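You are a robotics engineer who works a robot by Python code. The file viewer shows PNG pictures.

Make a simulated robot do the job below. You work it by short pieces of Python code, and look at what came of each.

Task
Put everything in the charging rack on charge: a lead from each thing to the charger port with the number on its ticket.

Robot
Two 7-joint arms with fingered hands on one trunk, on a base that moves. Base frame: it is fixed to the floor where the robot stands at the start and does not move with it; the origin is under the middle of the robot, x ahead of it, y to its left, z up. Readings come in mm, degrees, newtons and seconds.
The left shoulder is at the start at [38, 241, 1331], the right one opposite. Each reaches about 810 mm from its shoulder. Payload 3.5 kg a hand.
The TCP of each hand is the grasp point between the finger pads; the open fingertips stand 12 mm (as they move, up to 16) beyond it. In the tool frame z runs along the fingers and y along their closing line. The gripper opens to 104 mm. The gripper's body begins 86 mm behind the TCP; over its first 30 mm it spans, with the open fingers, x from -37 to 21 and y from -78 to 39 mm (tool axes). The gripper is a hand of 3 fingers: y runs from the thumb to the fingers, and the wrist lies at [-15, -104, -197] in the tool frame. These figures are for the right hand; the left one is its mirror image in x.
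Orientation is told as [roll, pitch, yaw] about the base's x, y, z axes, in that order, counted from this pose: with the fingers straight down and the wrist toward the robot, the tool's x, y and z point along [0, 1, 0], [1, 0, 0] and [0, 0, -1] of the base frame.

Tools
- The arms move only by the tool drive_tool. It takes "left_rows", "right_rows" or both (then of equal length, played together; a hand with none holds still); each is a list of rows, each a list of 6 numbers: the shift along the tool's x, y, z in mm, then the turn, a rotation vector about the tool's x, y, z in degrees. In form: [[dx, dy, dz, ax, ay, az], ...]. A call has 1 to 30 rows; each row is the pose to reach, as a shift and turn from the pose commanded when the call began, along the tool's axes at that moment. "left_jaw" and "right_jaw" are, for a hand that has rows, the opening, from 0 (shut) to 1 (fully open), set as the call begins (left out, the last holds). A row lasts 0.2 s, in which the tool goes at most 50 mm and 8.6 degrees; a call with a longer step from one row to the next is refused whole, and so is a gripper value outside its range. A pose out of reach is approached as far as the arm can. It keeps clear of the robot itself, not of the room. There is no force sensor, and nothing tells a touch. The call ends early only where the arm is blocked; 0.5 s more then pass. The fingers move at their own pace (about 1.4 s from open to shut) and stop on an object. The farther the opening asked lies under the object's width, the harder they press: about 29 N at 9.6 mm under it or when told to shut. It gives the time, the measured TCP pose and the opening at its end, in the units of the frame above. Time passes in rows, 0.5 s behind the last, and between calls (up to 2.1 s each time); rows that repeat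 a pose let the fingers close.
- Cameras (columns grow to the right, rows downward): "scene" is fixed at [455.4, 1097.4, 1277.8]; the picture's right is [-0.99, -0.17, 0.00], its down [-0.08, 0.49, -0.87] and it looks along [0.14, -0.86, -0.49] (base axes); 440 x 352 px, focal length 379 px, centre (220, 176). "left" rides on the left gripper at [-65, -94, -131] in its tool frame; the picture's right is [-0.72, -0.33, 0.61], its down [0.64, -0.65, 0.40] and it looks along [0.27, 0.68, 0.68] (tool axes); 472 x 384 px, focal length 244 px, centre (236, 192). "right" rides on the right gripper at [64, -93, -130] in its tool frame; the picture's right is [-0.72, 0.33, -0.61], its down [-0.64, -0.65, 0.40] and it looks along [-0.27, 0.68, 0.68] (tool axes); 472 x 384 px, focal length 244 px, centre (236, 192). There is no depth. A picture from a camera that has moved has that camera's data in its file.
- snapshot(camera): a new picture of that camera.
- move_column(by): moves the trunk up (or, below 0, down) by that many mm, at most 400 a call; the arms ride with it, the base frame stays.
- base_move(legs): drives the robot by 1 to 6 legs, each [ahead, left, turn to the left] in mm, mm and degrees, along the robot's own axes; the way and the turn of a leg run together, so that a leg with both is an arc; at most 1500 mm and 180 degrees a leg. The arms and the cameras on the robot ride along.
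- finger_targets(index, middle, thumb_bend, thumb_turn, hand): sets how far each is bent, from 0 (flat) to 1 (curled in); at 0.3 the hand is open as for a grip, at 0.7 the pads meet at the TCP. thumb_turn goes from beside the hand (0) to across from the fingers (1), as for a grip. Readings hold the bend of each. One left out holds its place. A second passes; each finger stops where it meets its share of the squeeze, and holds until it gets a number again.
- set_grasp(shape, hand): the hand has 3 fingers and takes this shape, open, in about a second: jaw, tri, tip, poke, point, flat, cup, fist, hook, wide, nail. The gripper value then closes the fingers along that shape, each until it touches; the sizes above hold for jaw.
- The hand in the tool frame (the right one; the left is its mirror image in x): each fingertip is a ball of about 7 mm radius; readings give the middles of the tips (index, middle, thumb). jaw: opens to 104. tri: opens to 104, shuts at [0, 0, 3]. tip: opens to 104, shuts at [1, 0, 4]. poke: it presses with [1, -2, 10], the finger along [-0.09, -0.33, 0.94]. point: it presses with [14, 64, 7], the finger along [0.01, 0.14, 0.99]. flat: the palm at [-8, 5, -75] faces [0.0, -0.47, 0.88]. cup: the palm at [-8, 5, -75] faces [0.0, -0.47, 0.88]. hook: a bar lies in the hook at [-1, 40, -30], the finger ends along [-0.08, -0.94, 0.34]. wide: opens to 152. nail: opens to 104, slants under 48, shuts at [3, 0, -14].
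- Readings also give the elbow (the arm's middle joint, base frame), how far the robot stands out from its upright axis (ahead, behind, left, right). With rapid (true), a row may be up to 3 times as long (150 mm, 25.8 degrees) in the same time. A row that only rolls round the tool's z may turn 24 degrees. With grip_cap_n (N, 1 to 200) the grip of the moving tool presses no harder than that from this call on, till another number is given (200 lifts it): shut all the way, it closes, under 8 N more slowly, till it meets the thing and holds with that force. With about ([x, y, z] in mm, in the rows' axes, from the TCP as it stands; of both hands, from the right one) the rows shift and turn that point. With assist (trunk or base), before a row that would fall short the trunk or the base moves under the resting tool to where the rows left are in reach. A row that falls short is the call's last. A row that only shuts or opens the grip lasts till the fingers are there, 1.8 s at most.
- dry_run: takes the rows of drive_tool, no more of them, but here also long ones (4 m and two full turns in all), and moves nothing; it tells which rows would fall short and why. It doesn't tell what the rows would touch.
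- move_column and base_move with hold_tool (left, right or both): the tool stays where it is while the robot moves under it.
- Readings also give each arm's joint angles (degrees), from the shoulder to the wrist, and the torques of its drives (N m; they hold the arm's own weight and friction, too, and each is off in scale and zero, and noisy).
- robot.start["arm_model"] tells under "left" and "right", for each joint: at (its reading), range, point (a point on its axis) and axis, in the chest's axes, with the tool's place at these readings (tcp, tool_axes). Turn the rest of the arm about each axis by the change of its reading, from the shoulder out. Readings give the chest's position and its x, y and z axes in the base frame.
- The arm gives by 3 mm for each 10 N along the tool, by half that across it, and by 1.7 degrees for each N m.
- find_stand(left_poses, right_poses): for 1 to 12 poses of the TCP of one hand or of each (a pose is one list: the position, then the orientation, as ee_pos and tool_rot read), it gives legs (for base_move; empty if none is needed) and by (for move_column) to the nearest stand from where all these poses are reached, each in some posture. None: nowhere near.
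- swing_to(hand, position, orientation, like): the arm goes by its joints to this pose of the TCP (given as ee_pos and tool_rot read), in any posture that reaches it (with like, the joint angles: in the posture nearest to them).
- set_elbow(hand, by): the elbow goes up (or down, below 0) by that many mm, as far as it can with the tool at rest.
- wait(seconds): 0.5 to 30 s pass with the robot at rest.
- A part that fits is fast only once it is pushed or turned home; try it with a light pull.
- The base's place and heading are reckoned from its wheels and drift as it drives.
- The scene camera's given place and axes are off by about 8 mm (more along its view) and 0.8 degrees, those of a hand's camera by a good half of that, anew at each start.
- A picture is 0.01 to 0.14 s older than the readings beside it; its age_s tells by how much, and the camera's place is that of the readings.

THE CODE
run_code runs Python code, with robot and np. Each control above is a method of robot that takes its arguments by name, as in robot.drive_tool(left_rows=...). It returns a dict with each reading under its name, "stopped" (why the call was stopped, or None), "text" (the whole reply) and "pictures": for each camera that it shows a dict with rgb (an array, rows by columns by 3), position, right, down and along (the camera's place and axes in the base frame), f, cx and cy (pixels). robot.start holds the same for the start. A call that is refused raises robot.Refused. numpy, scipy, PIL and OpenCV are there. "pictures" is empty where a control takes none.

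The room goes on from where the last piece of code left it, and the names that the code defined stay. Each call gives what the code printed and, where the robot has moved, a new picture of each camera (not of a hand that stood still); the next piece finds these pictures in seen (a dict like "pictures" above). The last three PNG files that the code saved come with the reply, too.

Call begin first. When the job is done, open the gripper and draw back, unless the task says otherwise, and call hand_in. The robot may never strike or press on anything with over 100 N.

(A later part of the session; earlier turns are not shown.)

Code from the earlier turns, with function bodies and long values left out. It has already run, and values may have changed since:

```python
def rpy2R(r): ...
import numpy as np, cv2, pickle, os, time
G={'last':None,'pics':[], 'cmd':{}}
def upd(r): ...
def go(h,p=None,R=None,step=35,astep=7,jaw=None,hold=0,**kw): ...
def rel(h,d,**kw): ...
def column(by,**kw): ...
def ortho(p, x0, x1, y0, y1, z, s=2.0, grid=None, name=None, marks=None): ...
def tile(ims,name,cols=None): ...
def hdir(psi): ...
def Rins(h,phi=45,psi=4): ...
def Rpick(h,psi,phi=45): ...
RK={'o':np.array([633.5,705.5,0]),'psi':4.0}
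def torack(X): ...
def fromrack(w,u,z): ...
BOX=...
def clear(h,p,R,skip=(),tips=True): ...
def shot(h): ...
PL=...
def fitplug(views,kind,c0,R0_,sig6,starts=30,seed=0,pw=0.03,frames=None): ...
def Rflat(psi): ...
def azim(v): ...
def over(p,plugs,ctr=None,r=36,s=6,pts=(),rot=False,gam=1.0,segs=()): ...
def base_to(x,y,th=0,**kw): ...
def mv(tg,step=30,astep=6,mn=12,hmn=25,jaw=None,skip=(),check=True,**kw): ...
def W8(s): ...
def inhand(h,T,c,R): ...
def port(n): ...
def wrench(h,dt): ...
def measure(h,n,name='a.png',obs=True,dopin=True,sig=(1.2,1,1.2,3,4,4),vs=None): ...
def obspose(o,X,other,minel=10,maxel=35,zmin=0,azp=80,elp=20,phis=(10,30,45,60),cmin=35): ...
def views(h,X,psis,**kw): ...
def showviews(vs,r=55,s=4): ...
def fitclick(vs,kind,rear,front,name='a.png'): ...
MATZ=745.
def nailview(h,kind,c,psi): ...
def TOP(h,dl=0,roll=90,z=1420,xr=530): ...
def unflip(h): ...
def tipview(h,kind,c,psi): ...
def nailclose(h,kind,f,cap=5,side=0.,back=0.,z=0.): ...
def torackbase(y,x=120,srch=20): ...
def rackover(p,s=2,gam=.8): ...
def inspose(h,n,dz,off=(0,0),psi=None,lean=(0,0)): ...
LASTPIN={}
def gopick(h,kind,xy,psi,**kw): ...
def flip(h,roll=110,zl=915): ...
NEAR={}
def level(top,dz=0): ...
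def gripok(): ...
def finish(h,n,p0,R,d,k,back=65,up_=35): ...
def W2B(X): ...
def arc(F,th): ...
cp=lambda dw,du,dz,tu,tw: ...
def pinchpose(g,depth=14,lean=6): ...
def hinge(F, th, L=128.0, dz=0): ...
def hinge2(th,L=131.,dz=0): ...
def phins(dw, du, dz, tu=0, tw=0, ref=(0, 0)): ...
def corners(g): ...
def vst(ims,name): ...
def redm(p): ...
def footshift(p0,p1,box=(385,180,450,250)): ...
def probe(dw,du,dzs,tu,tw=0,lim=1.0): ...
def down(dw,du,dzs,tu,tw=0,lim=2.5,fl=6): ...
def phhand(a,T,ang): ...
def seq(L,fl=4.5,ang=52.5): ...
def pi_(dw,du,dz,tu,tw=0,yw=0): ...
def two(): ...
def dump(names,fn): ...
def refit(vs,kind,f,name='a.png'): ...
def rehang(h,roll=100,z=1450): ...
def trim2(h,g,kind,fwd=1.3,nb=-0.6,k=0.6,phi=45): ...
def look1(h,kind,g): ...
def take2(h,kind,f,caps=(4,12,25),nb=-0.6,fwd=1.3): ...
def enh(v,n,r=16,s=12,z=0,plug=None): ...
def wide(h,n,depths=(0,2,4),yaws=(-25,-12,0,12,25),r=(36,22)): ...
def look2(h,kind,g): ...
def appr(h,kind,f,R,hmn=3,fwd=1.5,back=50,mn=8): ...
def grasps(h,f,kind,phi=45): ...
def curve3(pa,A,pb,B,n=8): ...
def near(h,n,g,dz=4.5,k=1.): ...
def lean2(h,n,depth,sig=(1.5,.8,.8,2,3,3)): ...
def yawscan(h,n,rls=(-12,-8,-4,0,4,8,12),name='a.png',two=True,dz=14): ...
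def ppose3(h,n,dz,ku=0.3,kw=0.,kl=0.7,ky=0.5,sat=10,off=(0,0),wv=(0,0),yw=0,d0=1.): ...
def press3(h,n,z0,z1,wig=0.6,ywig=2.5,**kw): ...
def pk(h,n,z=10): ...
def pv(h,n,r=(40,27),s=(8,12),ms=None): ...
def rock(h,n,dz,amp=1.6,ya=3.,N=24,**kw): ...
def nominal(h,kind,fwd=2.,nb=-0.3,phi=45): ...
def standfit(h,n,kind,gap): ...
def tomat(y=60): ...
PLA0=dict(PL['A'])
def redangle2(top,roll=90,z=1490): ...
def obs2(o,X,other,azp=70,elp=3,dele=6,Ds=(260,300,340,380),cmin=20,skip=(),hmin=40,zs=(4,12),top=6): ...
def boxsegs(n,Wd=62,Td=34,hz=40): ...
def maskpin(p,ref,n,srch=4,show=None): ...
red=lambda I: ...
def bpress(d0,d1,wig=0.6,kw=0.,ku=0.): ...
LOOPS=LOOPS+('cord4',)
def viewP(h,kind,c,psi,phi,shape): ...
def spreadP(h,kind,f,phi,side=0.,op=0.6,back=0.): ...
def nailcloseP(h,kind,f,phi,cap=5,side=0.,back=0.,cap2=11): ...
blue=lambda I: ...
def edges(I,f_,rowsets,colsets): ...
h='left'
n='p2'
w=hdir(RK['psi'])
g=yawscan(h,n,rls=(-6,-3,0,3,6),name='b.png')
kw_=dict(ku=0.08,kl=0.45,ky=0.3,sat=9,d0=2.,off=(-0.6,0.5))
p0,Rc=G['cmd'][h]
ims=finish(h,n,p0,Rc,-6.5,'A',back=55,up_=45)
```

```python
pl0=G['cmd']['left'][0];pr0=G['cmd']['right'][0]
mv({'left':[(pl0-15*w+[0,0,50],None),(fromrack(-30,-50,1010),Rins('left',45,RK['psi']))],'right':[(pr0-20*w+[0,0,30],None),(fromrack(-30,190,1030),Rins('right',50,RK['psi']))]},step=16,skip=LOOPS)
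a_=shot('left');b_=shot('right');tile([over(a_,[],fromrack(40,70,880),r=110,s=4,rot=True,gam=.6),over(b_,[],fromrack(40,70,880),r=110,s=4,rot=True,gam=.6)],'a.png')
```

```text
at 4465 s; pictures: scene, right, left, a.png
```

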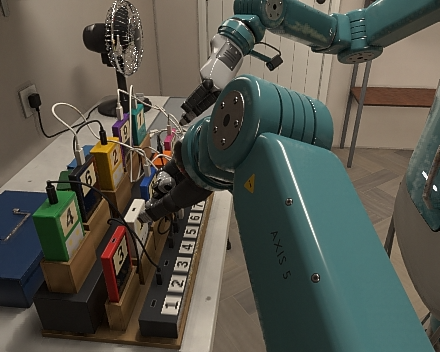

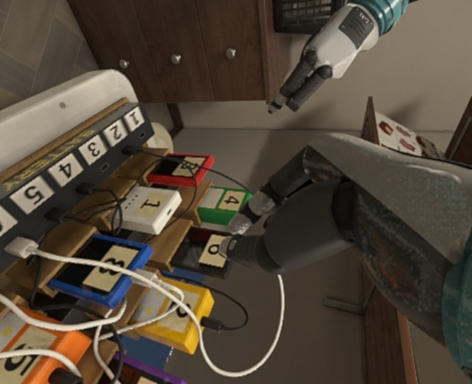

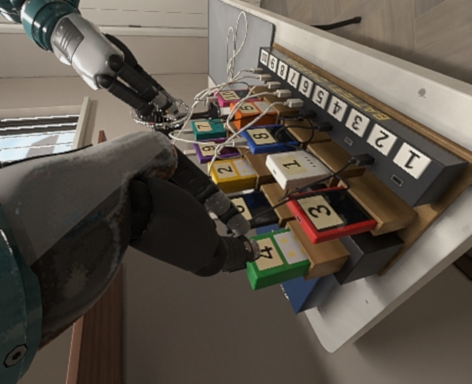

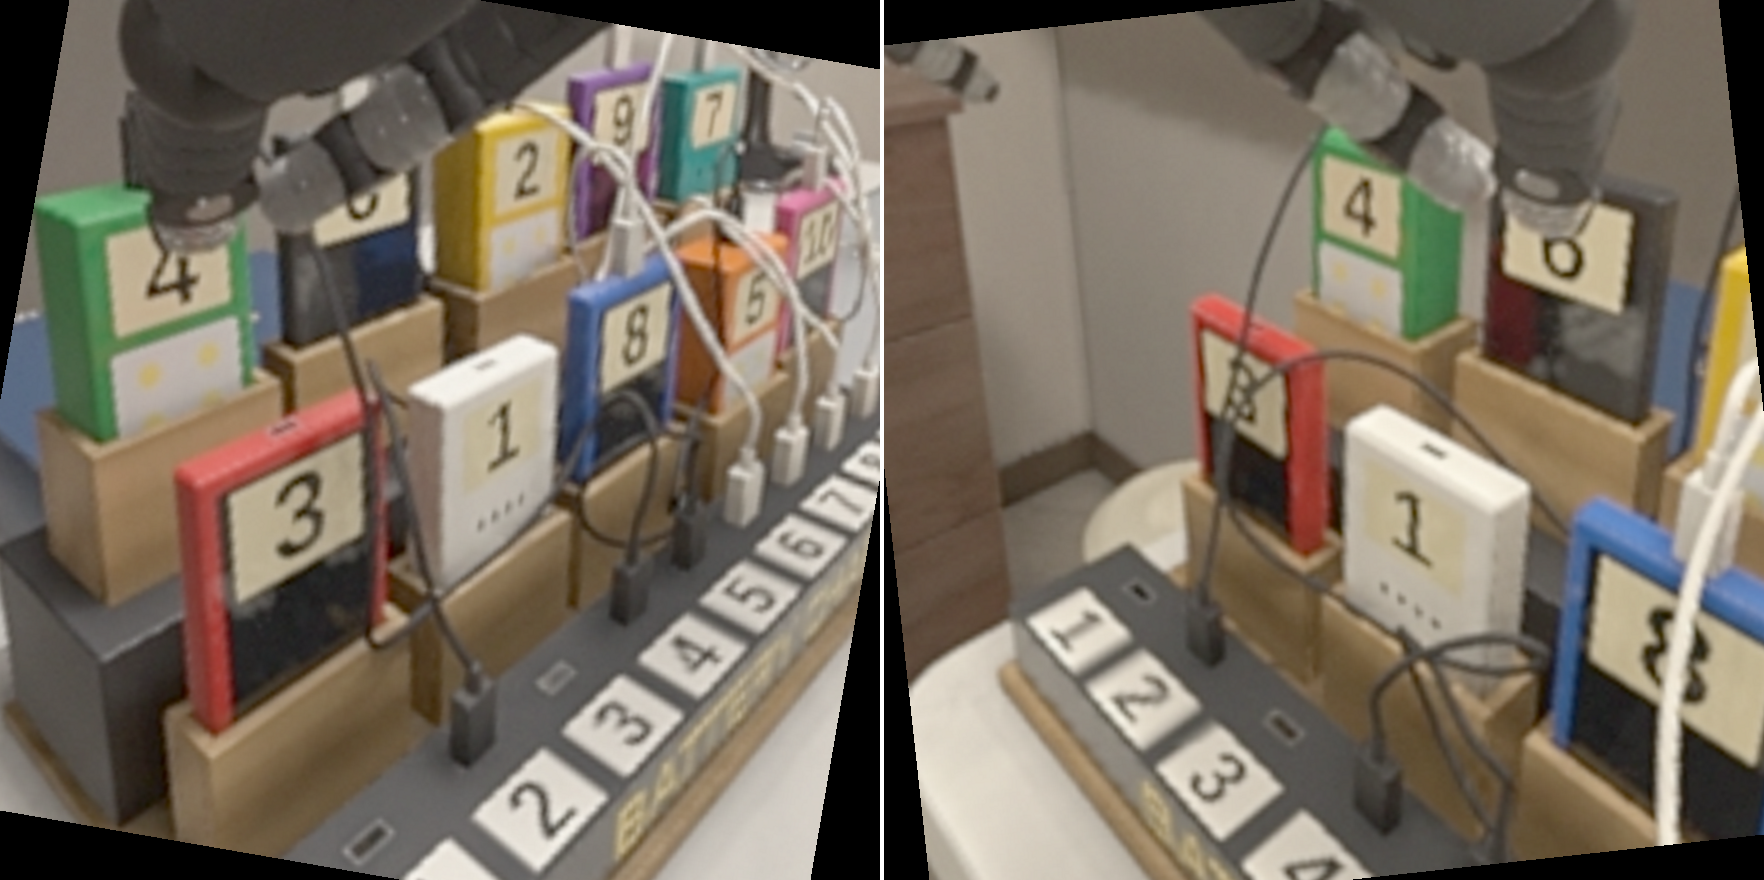

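```python
BOX['cord2']=([0,42,826],[70,66,905]);LOOPS=LOOPS+('cord2',)
base_to(70,660,hold_tool='both')
tomat(100)
for q in ('left','right'): unflip(q)
h='right';o='left';kind='C'
gopick(h,kind,(900,88),92)
print(G['last']['robot x, y, heading'])
f,v=tipview(h,kind,(911,86),92)
tile([over(v,[(kind,f[0],f[1])],r=60,s=6,gam=.8)],'a.png');ortho(v,840,960,10,140,750,6,10,'b.png')
```

```text
stand (26, (300, np.float64(128.0), 0), array([  75,    3, -114,   51,   42,  -41,   82]))
[298.8, 127.5, 0.4]
plug [918.21  90.96 748.8 ] 95.3 1.63
at 4484 s; pictures: scene, right, left, a.png, b.png
```

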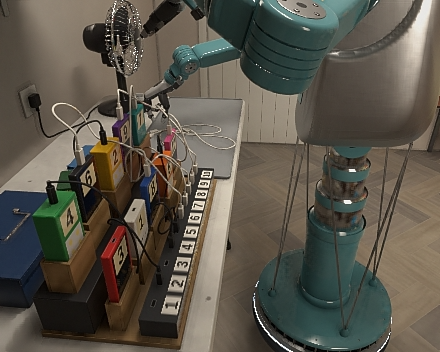

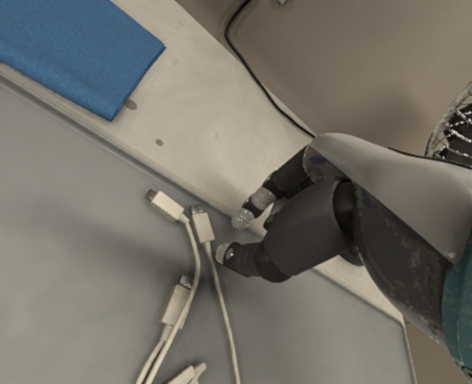

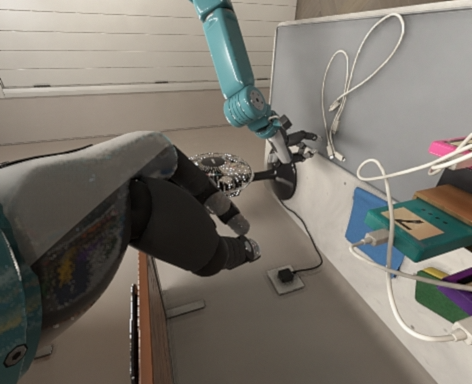

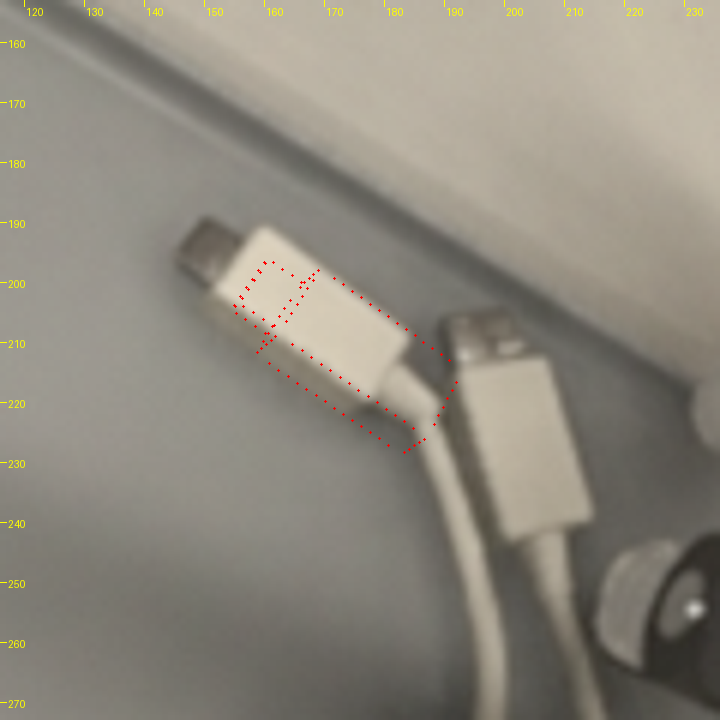

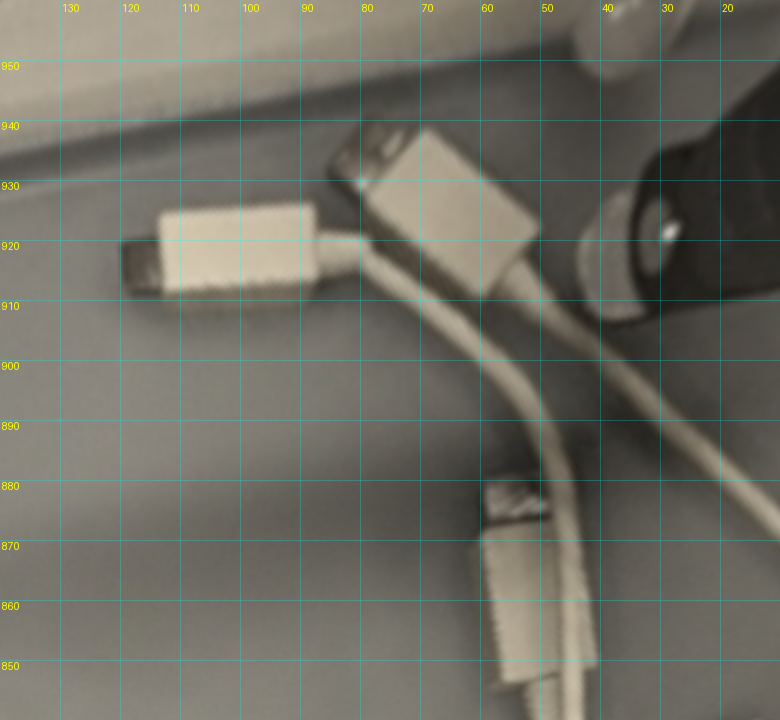

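```python
f=fitplug([v],kind,np.array([917.5,100.5,748.8]),Rflat(93),[2,2,0,0,0,4],30);print(f[0],azim(f[1][:,0]),f[2])
psi=azim(f[1][:,0]);R=Rpick(h,psi,0);c=f[0]+np.array([-2.5,-2,0]);c[2]=MATZ+15.5
mv({h:(c+[0,0,20],R)},mn=-20,step=10);G['contact'][h]=True;t0=np.array(G['last'][h+'_joint torques'])
r=go(h,c,R,step=3);print('err',(G['meas'][h][0]-G['cmd'][h][0]).round(1),wrench(h,np.array(r[h+'_joint torques'])-t0).round(0));v1=shot(h)
r=go(h,c+[-6,0,-2.5],R,step=2);print('err',(G['meas'][h][0]-G['cmd'][h][0]).round(1),wrench(h,np.array(r[h+'_joint torques'])-t0).round(0))
r=go(h,c+[-30,6,-3],R,step=4);v2=shot(h)
rel(h,[3,0,40],step=10);G['contact'][h]=False
f,v=nailview(h,kind,f[0]+[-27,4,0],psi)
tile([over(x,[(kind,f[0],f[1])],r=60,s=4,gam=.8) for x in (v1,v2,v)],'a.png');ortho(v,840,960,20,150,750,6,10,'b.png')
```

```text
[917.32 100.78 748.8 ] 94.07545031067683 2.66
err [ 0.3 -0.8 -0.8] [-3. -2.  3.]
err [ 0.3 -1.7 -0.1] [-1. -0.  1.]
plug [889.88  98.44 748.8 ] 105.3 1.29
at 4495 s; pictures: scene, right, a.png, b.png
```

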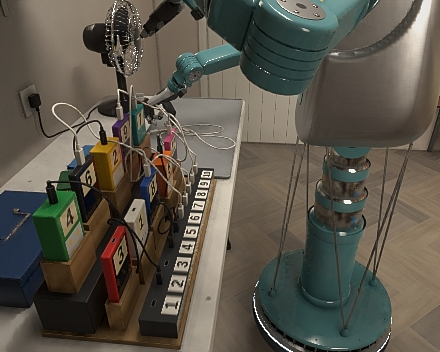

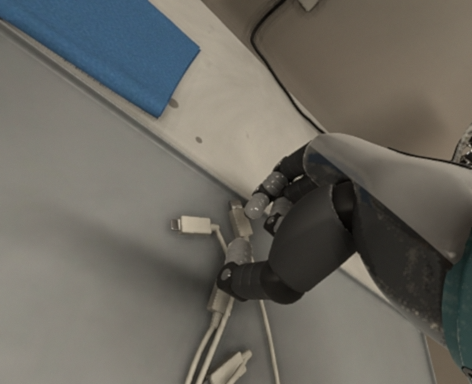

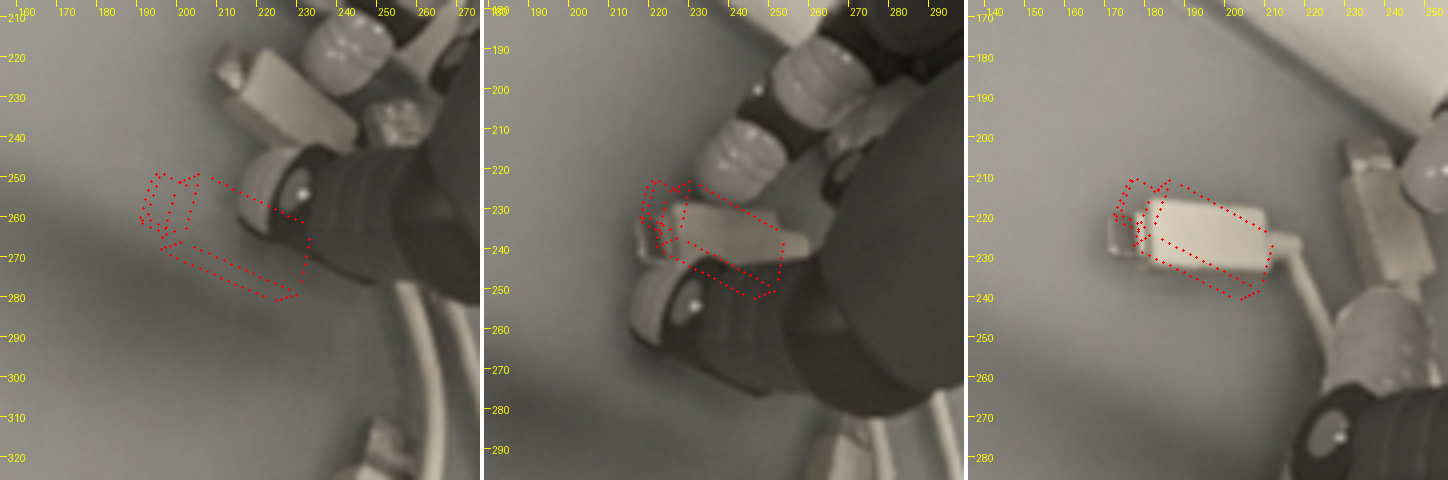

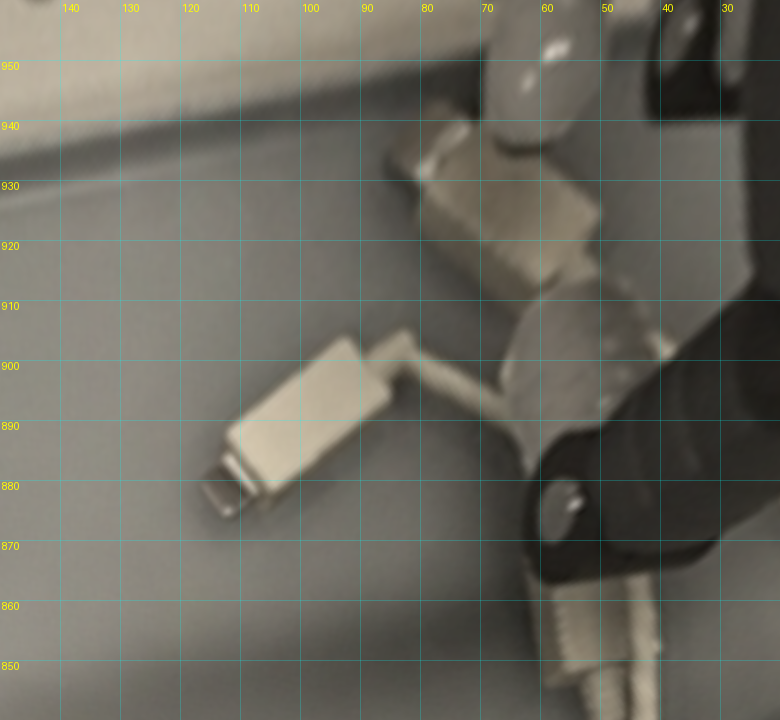

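```python
f,v=viewP(h,kind,(890,99),130,0,'nail')
I0=over(v,[(kind,f[0],f[1])],r=40,s=5,gam=.8)
if f[2]>2.0:
    ims=nailclose(h,kind,f);tile([I0]+ims,'a.png')
else: I0.save('a.png')
```

```text
plug [887.79  98.36 748.8 ] 129.9 2.73
touch -3.6 err [-0.1  0.5  3.9] F [4. 2. 1.]
in hand [  1.1  -0.6 -10.5] [0.99 0.1  0.13] 2.05 [[3.3, 10.3, -14.1], [3.7, -13.7, -14.6]]
at 4504 s; pictures: scene, right, a.png
```

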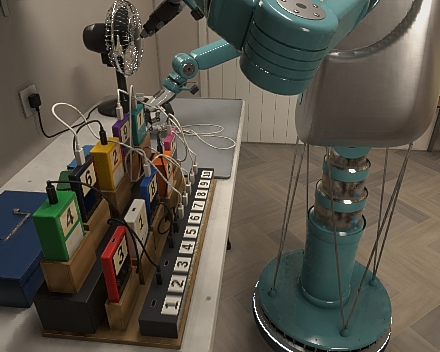

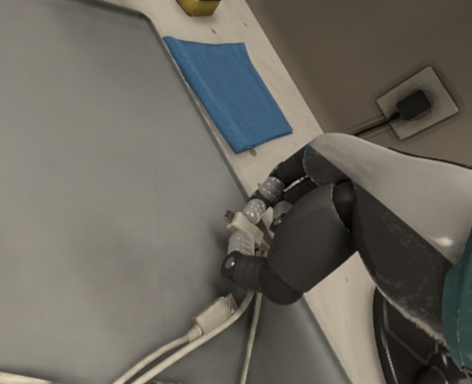

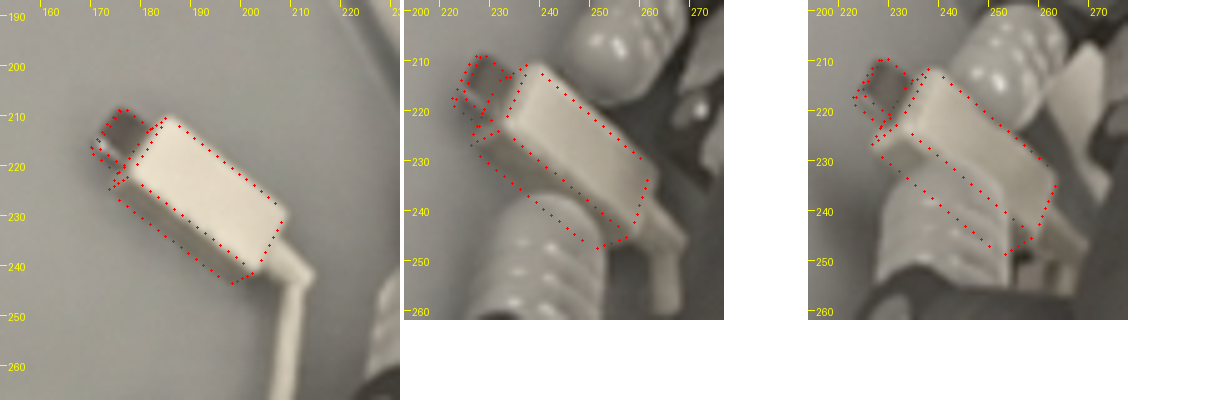

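```python
p,R=G['cmd'][h]
mv({h:[(np.array([870,60,840.]),Rpick(h,110,10)),(np.array([820,-30,930.]),Rpick(h,90,25))]},step=14,mn=0)
vl=shot('left');over(vl,[],np.array([800,20,790.]),r=110,s=4,rot=True,gam=.8).save('a.png');print(G['last'][h+'_fingertips'][0::2])
```

```text
[[3.2, 10.7, -13.2], [3.7, -13.7, -14.6]]
at 4508 s; pictures: scene, right, a.png
```

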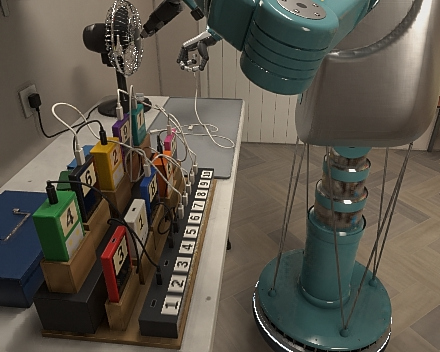

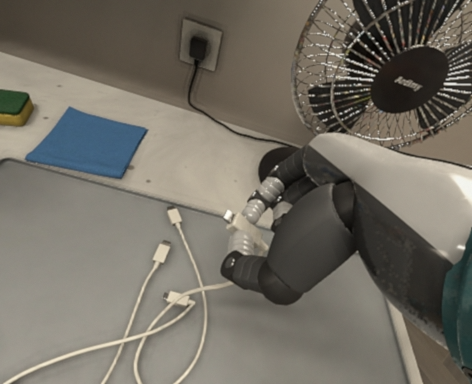

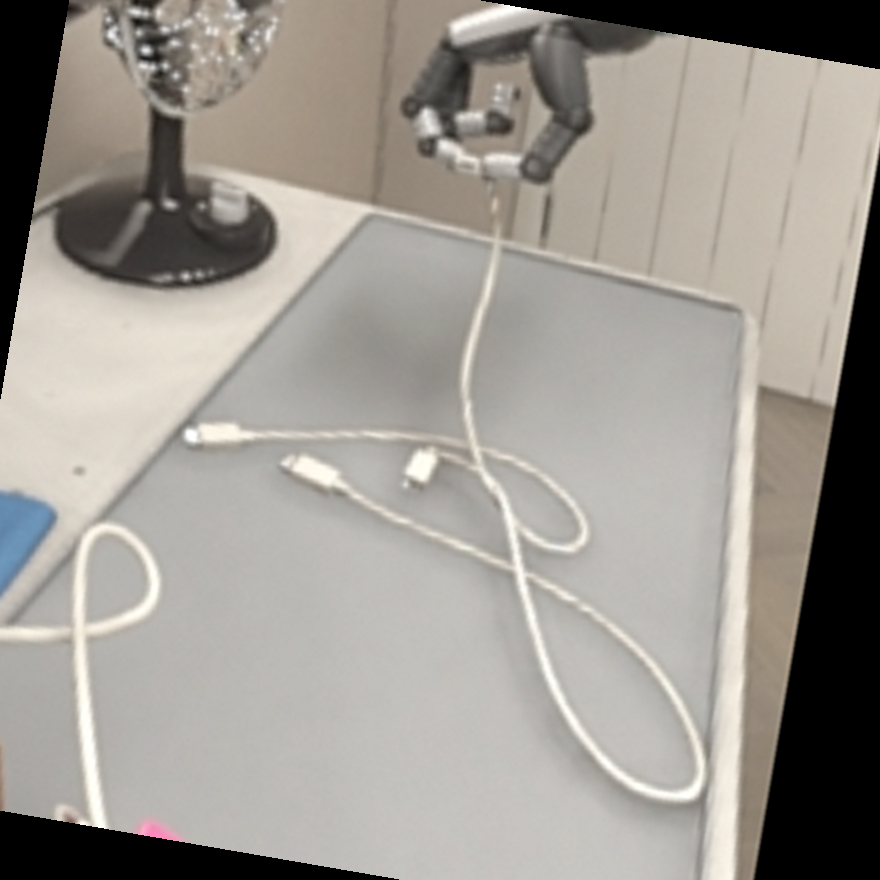

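```python
mv({h:(np.array([770,-70,990.]),Rpick(h,90,25))},step=14,mn=0)
base_to(160,-30,hold_tool=h);T=TOP(h);c0=T[0]*[1,1,0];print(T[0])
if G['last'][o+'_shape']!='tip': upd(robot.set_grasp(shape='tip',hand=o))
mv({o:[(c0+[-30,280,1060],Rpick(o,-150,45)),(c0+[-70,200,990],Rins(o,45,0))],h:[(c0+[70,-10,1100],rpy2R([60,0,-10])),(c0+[60,-10,1200],rpy2R([85,0,0]))]},step=20,jaw={o:0.06})
vl=shot('left');over(vl,[],np.array([780,0,790.]),r=130,s=3,rot=True,gam=.8).save('a.png');print(G['last'][h+'_fingertips'][0::2])
```

```text
[ 685.2  -52.3 1420. ]
[[3.3, 10.0, -14.6], [3.7, -13.7, -14.6]]
at 4522 s; pictures: scene, right, left, a.png
```

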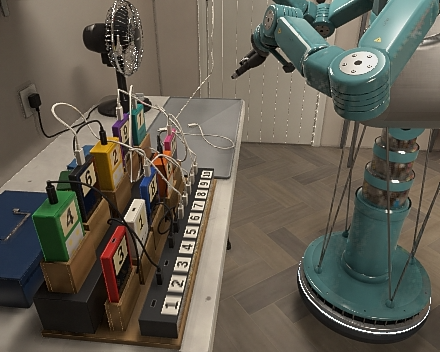

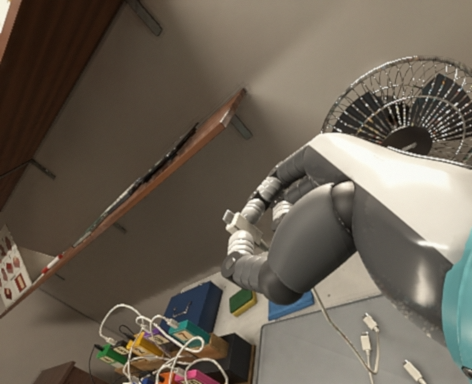

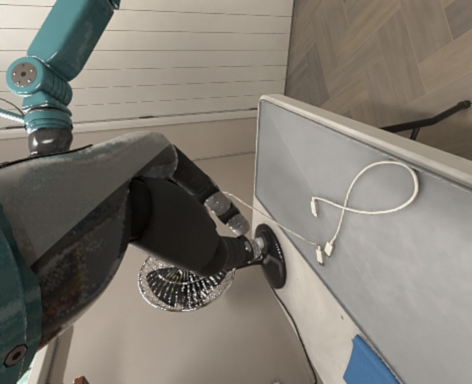

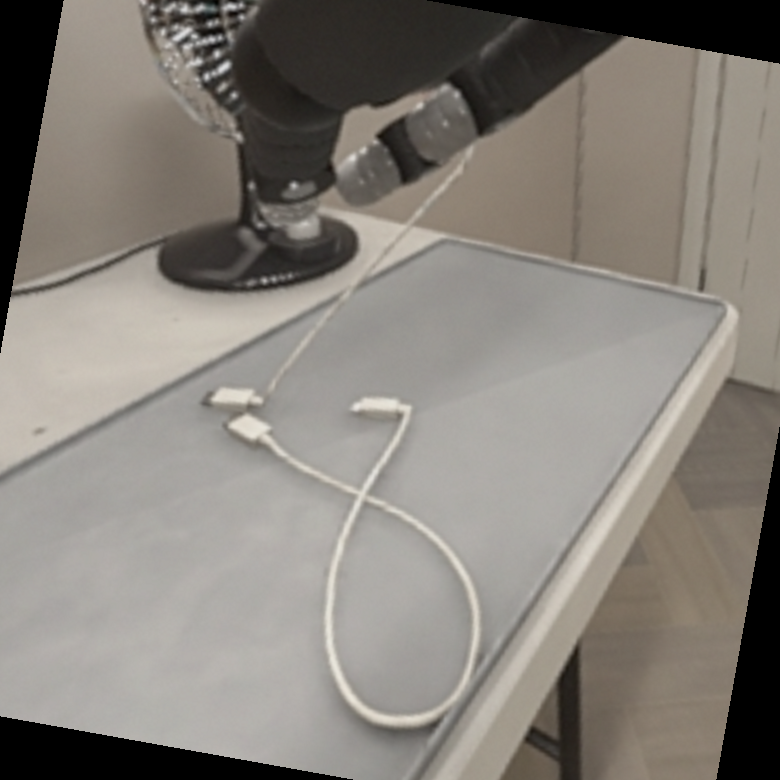

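```python
mv({h:[(c0+[90,20,1310],rpy2R([88,0,0])),(c0+[50,10,1390],rpy2R([90,0,0])),T],o:(c0+[-70,170,980],Rins(o,45,0))},step=9);W8(7)
print(G['last'][h+'_fingertips'][0::2])
vs=views(o,T[0]-[0,0,520],(-35,30),up_=55);showviews(vs,r=45,s=6)
```

```text
[[5.5, 8.9, -14.7], [4.5, -12.5, -14.9]]
at 4545 s; pictures: scene, right, left, a.png
```

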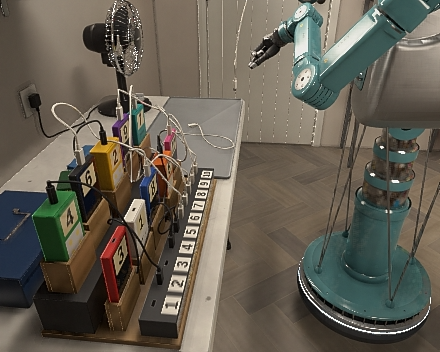

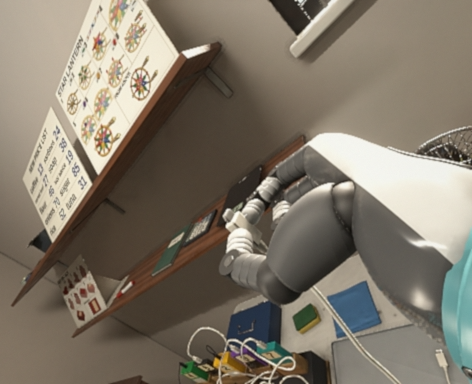

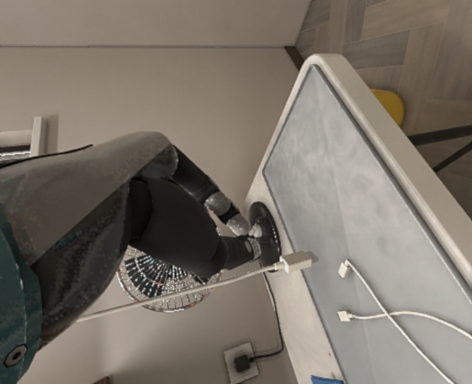

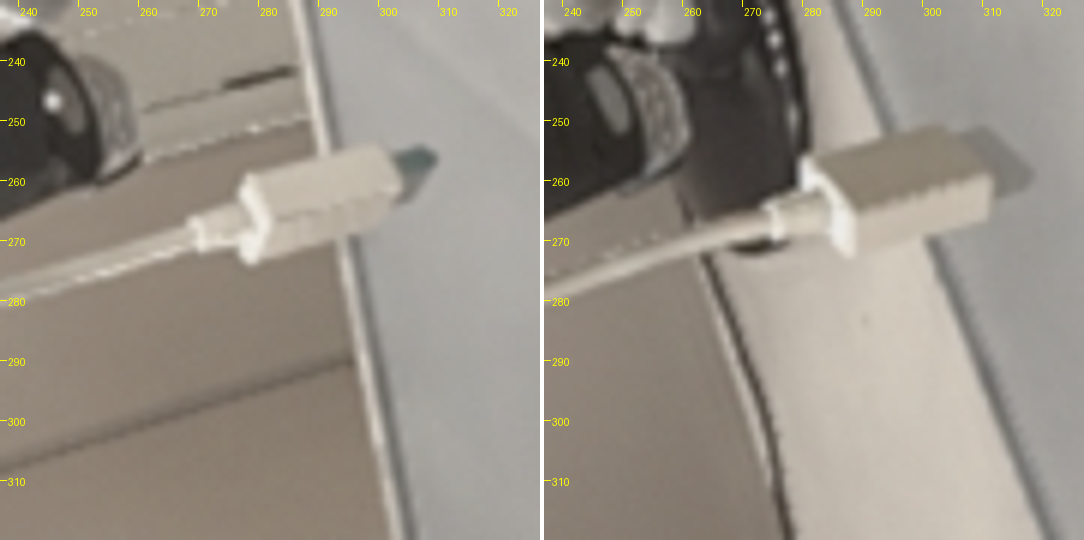

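```python
f=fitclick(vs,'A',[(279,266.5),(284.5,264.5)],[(301,260.5),(308,259)])
L=grasps(o,f,'A')
```

```text
A L 24.8 [0.38, 0.41] [0.17, 0.19] c [679.18 -65.91 895.31] axis [ 0.01 -0.01 -1.  ] az 53 [1.74, 1.59, 1.49, 2.07, 2.25, 2.18] 2.27
1 [ 45.   1. 143.] z [-0.42 -0.57 -0.71] ik 133.8 6 clr (91.7, 'fan', 8) hh 320
-1 [ 45.  -1. -37.] z [ 0.43  0.56 -0.71] ik 0.0 13 clr (134.9, 'table', 11) hh 283
at 4545 s; pictures: a.png
```

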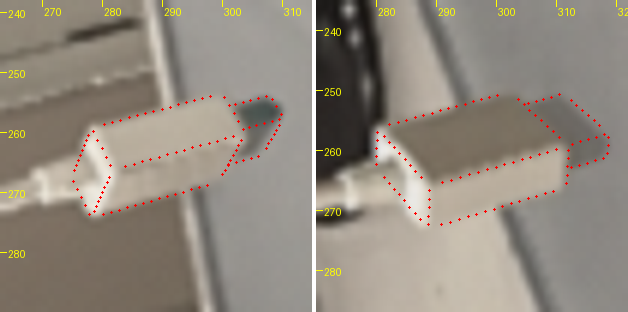

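```python
NEAR[o]=L[1]; take2(o,'A',f,nb=-0.3,fwd=1.5); print(G['last'][h+'_fingertips'][0::2]);tA=G['last']['time']
```

```text
pred {'fwd': 1.9, 'y': -0.3, 'n': -0.5, 'phi': 45.0, 'skew': -0.1, 'roll': -0.0} 
seen {'fwd': 3.3, 'y': -1.0, 'n': -0.6, 'phi': 45.4, 'skew': -0.8, 'roll': 4.6} 2.51
seen {'fwd': 1.3, 'y': -0.2, 'n': -0.2, 'phi': 45.1, 'skew': -0.3, 'roll': 3.9} 2.57
left {'fwd': 2.1, 'y': 0.3, 'n': -0.3, 'phi': 47.7, 'skew': -1.3, 'roll': 2.4} 2.25
5.1 [[-0.8, 10.9, 5.0], [8.8, -1.9, -58.3], [0.6, -12.8, 3.5]]
[[3.9, 9.2, -13.7], [3.3, -12.7, -15.0]]
at 4557 s; pictures: scene, left, a.png
```

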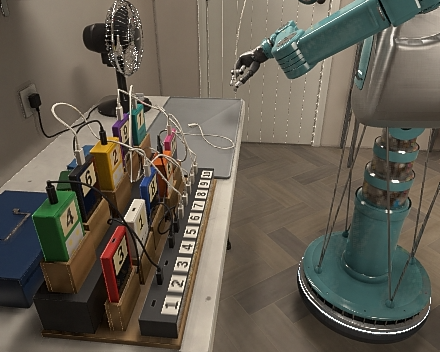

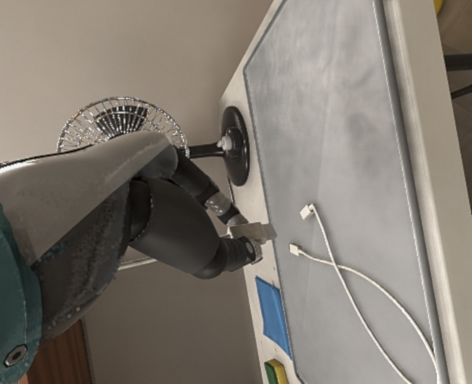

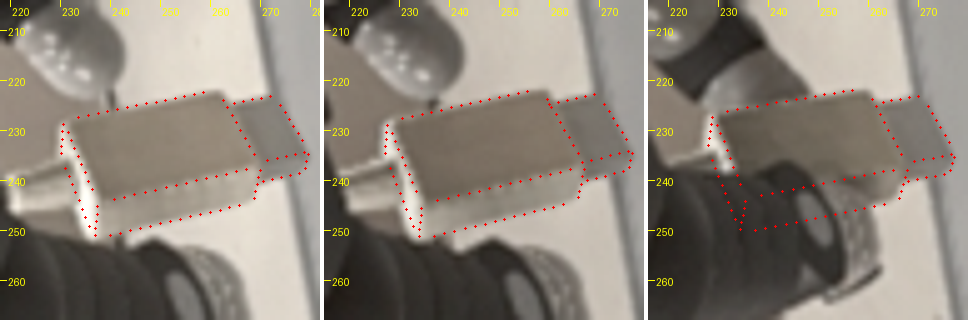

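```python
vs=flip(o)
```

```text
left A [-2.4  0.5  5.1] [-0.68 -0.03  0.73] 2.55 [[-0.8, 10.9, 5.0], [0.6, -12.8, 3.5]]
at 4592 s; pictures: scene, right, left, b.png, a.png
```

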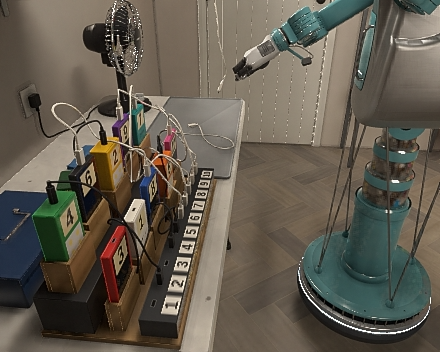

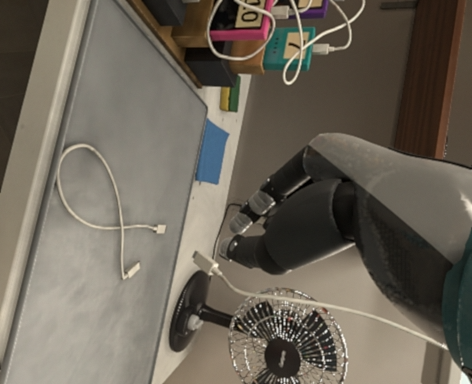

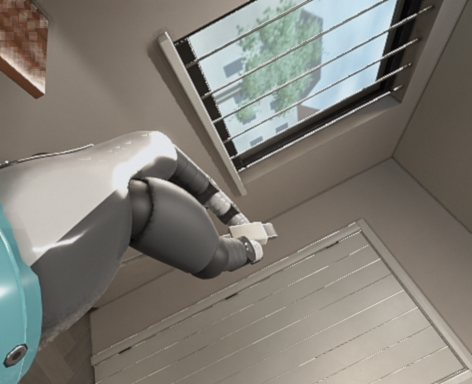

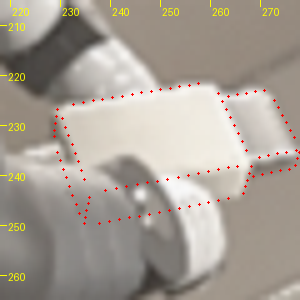

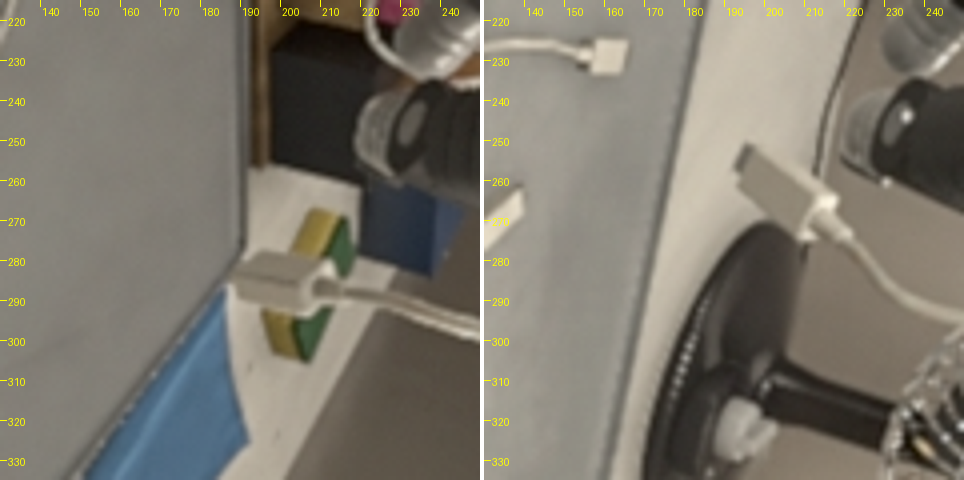

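```python
f=fitclick(vs,'C',[(208.5,286),(213,269)],[(191,284),(197,258)])
L=grasps(h,f,'C')
tile([over(p,[('C',f[0],f[1])],r=22,s=12,gam=.8) for p in vs],'a.png')
```

```text
C L 24.3 [0.67, 0.67] [0.3, 0.3] c [700.74  22.59 910.4 ] axis [ 0.31  0.32 -0.9 ] az 10 [2.43, 1.94, 1.94, 1.95, 2.1, 2.43] 2.49
1 [-22.  14. -75.] z [-0.43  0.11 -0.9 ] ik 46.3 3 clr (146.7, 'table', 11) hh 176
-1 [-68. -14. 105.] z [ 0.87  0.33 -0.37] ik 0.0 50 clr (130.7, 'table', 9) hh 343
at 4592 s; pictures: a.png
```

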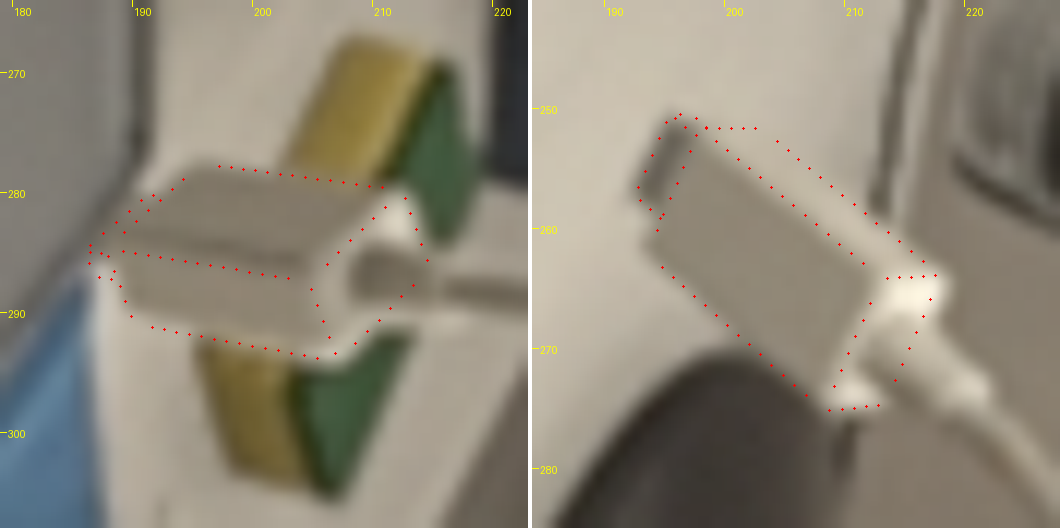

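```python
NEAR[h]=L[1]; take2(h,'C',f,nb=-0.3,fwd=1.5); gripok();tC=G['last']['time']
```

```text
pred {'fwd': 2.0, 'y': 0.0, 'n': -0.4, 'phi': 45.0, 'skew': 0.1, 'roll': 0.1} 
seen {'fwd': 2.9, 'y': -0.0, 'n': -0.8, 'phi': 43.6, 'skew': 1.5, 'roll': 0.4} 2.3
seen {'fwd': 1.6, 'y': -0.1, 'n': -0.5, 'phi': 44.3, 'skew': 0.3, 'roll': 0.0} 2.28
right {'fwd': 1.5, 'y': -0.1, 'n': -0.5, 'phi': 44.6, 'skew': -3.5, 'roll': 0.8} 1.79
6.1 [[1.0, 9.6, 4.3], [-8.0, -2.7, -59.0], [-1.7, -10.7, 2.1]]
left [-0.8, 10.9, 5.0] [0.6, -12.8, 3.5]
right [1.0, 9.6, 4.3] [-1.7, -10.7, 2.1]
at 4604 s; pictures: scene, right, a.png
```

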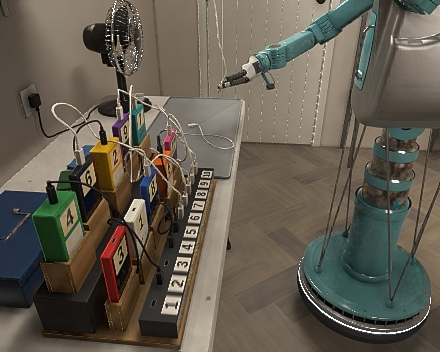

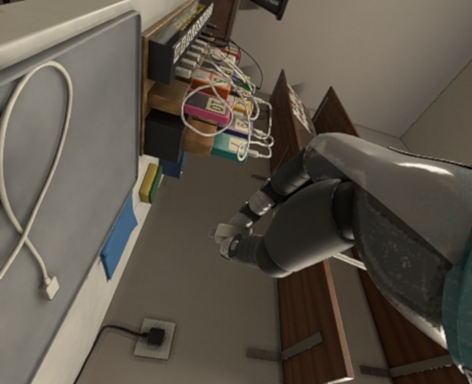

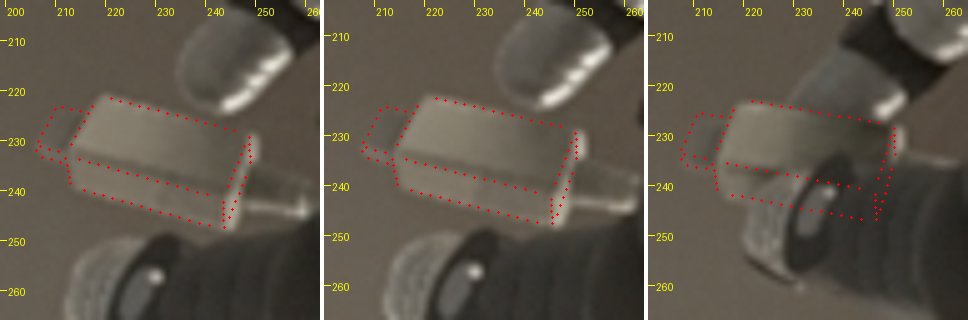

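```python
level('left');column(60);gripok()
vs=torackbase(740,105,25);gripok()
w=hdir(RK['psi']); uu=-hdir(RK['psi']+90)
tile([rackover(v) for v in vs],'a.png');print(G['last']['chest position'],[torack(G['cmd'][q][0]) for q in ('left','right')])
n='d3';ps=inspose(h,n,3);print(torack(ps[0]),clear(h,*ps),clear(h,*ps,LOOPS))
```

```text
left [-0.8, 10.9, 5.0] [0.6, -12.8, 3.5]
right [1.5, 10.5, 4.0] [1.5, -10.8, 2.7]
reloc n 8 shift [-9.51  5.06  0.82  0.77] err med/max 0.18 0.59
reloc n 8 shift [ 0.   -0.02  0.07  0.02] err med/max 0.2 0.6
{'o': array([571.46, 762.68,   1.02]), 'psi': np.float64(12.248883069988793)}
left [-0.8, 10.9, 5.0] [0.6, -12.8, 3.5]
right [1.5, 10.5, 4.0] [1.5, -10.8, 2.7]
[131.8, 740.9, 1281.4] [array([  44.01, -112.95, 1127.98]), array([ -16.15,  158.97, 1129.38])]
[ 52.29  15.04 927.95] (-14.4, 'cord4', 0) (14.3, 'front', 13)
at 4624 s; pictures: scene, right, left, a.png
```

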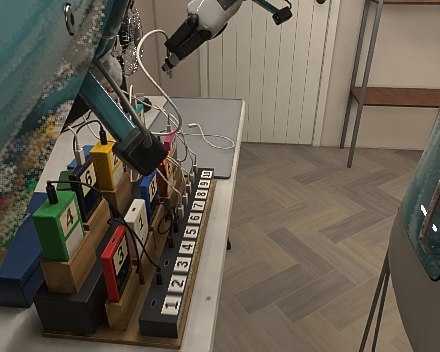

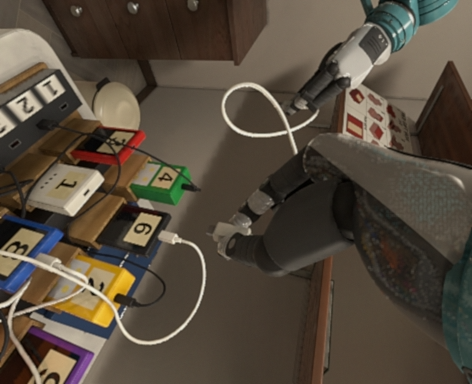

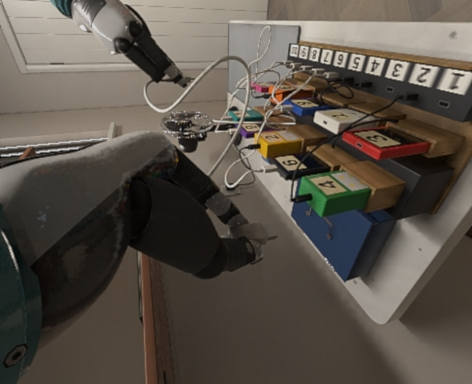

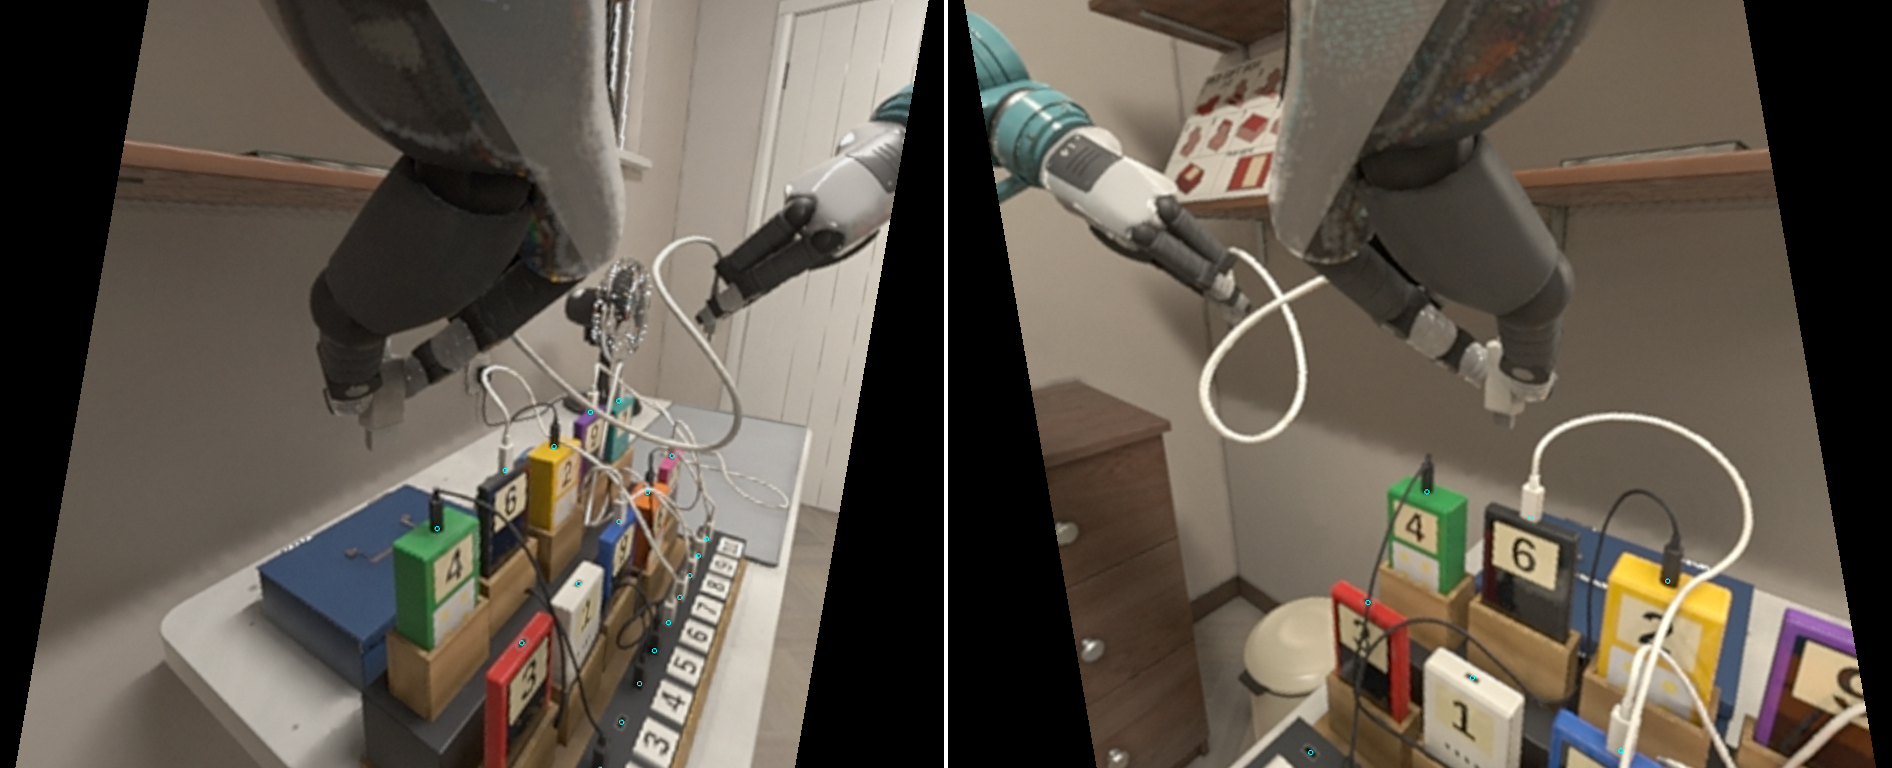

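```python
LASTPIN.clear()
ob=obspose(o,port(n),ps,azp=70,elp=22,cmin=25);print(torack(ob[0]),np.linalg.norm(ob[0]-ps[0]))
sl=-38*uu
mv({h:[(ps[0]+[0,0,150]-30*w+60*uu,ps[1]),(ps[0]+[0,0,100]-15*w+sl,ps[1]),(ps[0]+[0,0,14]+sl,ps[1]),(ps[0]+[0,0,12],ps[1])],o:[(ob[0]+[0,0,110]+sl,ob[1]),(ob[0]+[0,0,70]+1.2*sl,ob[1]),(ob[0]+1.2*sl,ob[1]),ob]},step=12,mn=8,skip=LOOPS)
mv({h:inspose(h,n,8)},mn=0,step=5,skip=LOOPS);W8(.5)
g,vs=measure(h,n,sig=(.8,.7,.8,2,2,2));print(inhand(h,vs[0]['T'],g[0],g[1]));gripok()
```

```text
obs [646.69 881.56 985.48] el,az,D,clr,hh,los,phi,dps [20, 73, 270, 52, 45, 10, 30, 15]
[  98.74 -100.22  984.46] 136.50819027188123
no pin in left
d3 tip(w,u,z) [-0.88  0.39  8.6 ] pred [0.3 0.1 7.7] lean(w,u) -0.3 0.9 yaw -1.4 sc 1.3 pins [[-0.2, 0.7, 0.8], [0.0]]
{'fwd': 0.6, 'y': 0.0, 'n': -1.7, 'phi': 44.3, 'skew': -4.4, 'roll': 2.2}
left [-0.8, 10.9, 5.0] [0.6, -12.8, 3.5]
right [2.2, 8.7, 3.9] [-7.1, -10.0, 1.8]
Traceback (most recent call last):
  File "code656", line 6, in <module>
    g,vs=measure(h,n,sig=(.8,.7,.8,2,2,2));print(inhand(h,vs[0]['T'],g[0],g[1]));gripok()
                                                                                 ~~~~~~^^
Exception: grip doubtful right
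at 4632 s; pictures: scene, right, left, a.png
```

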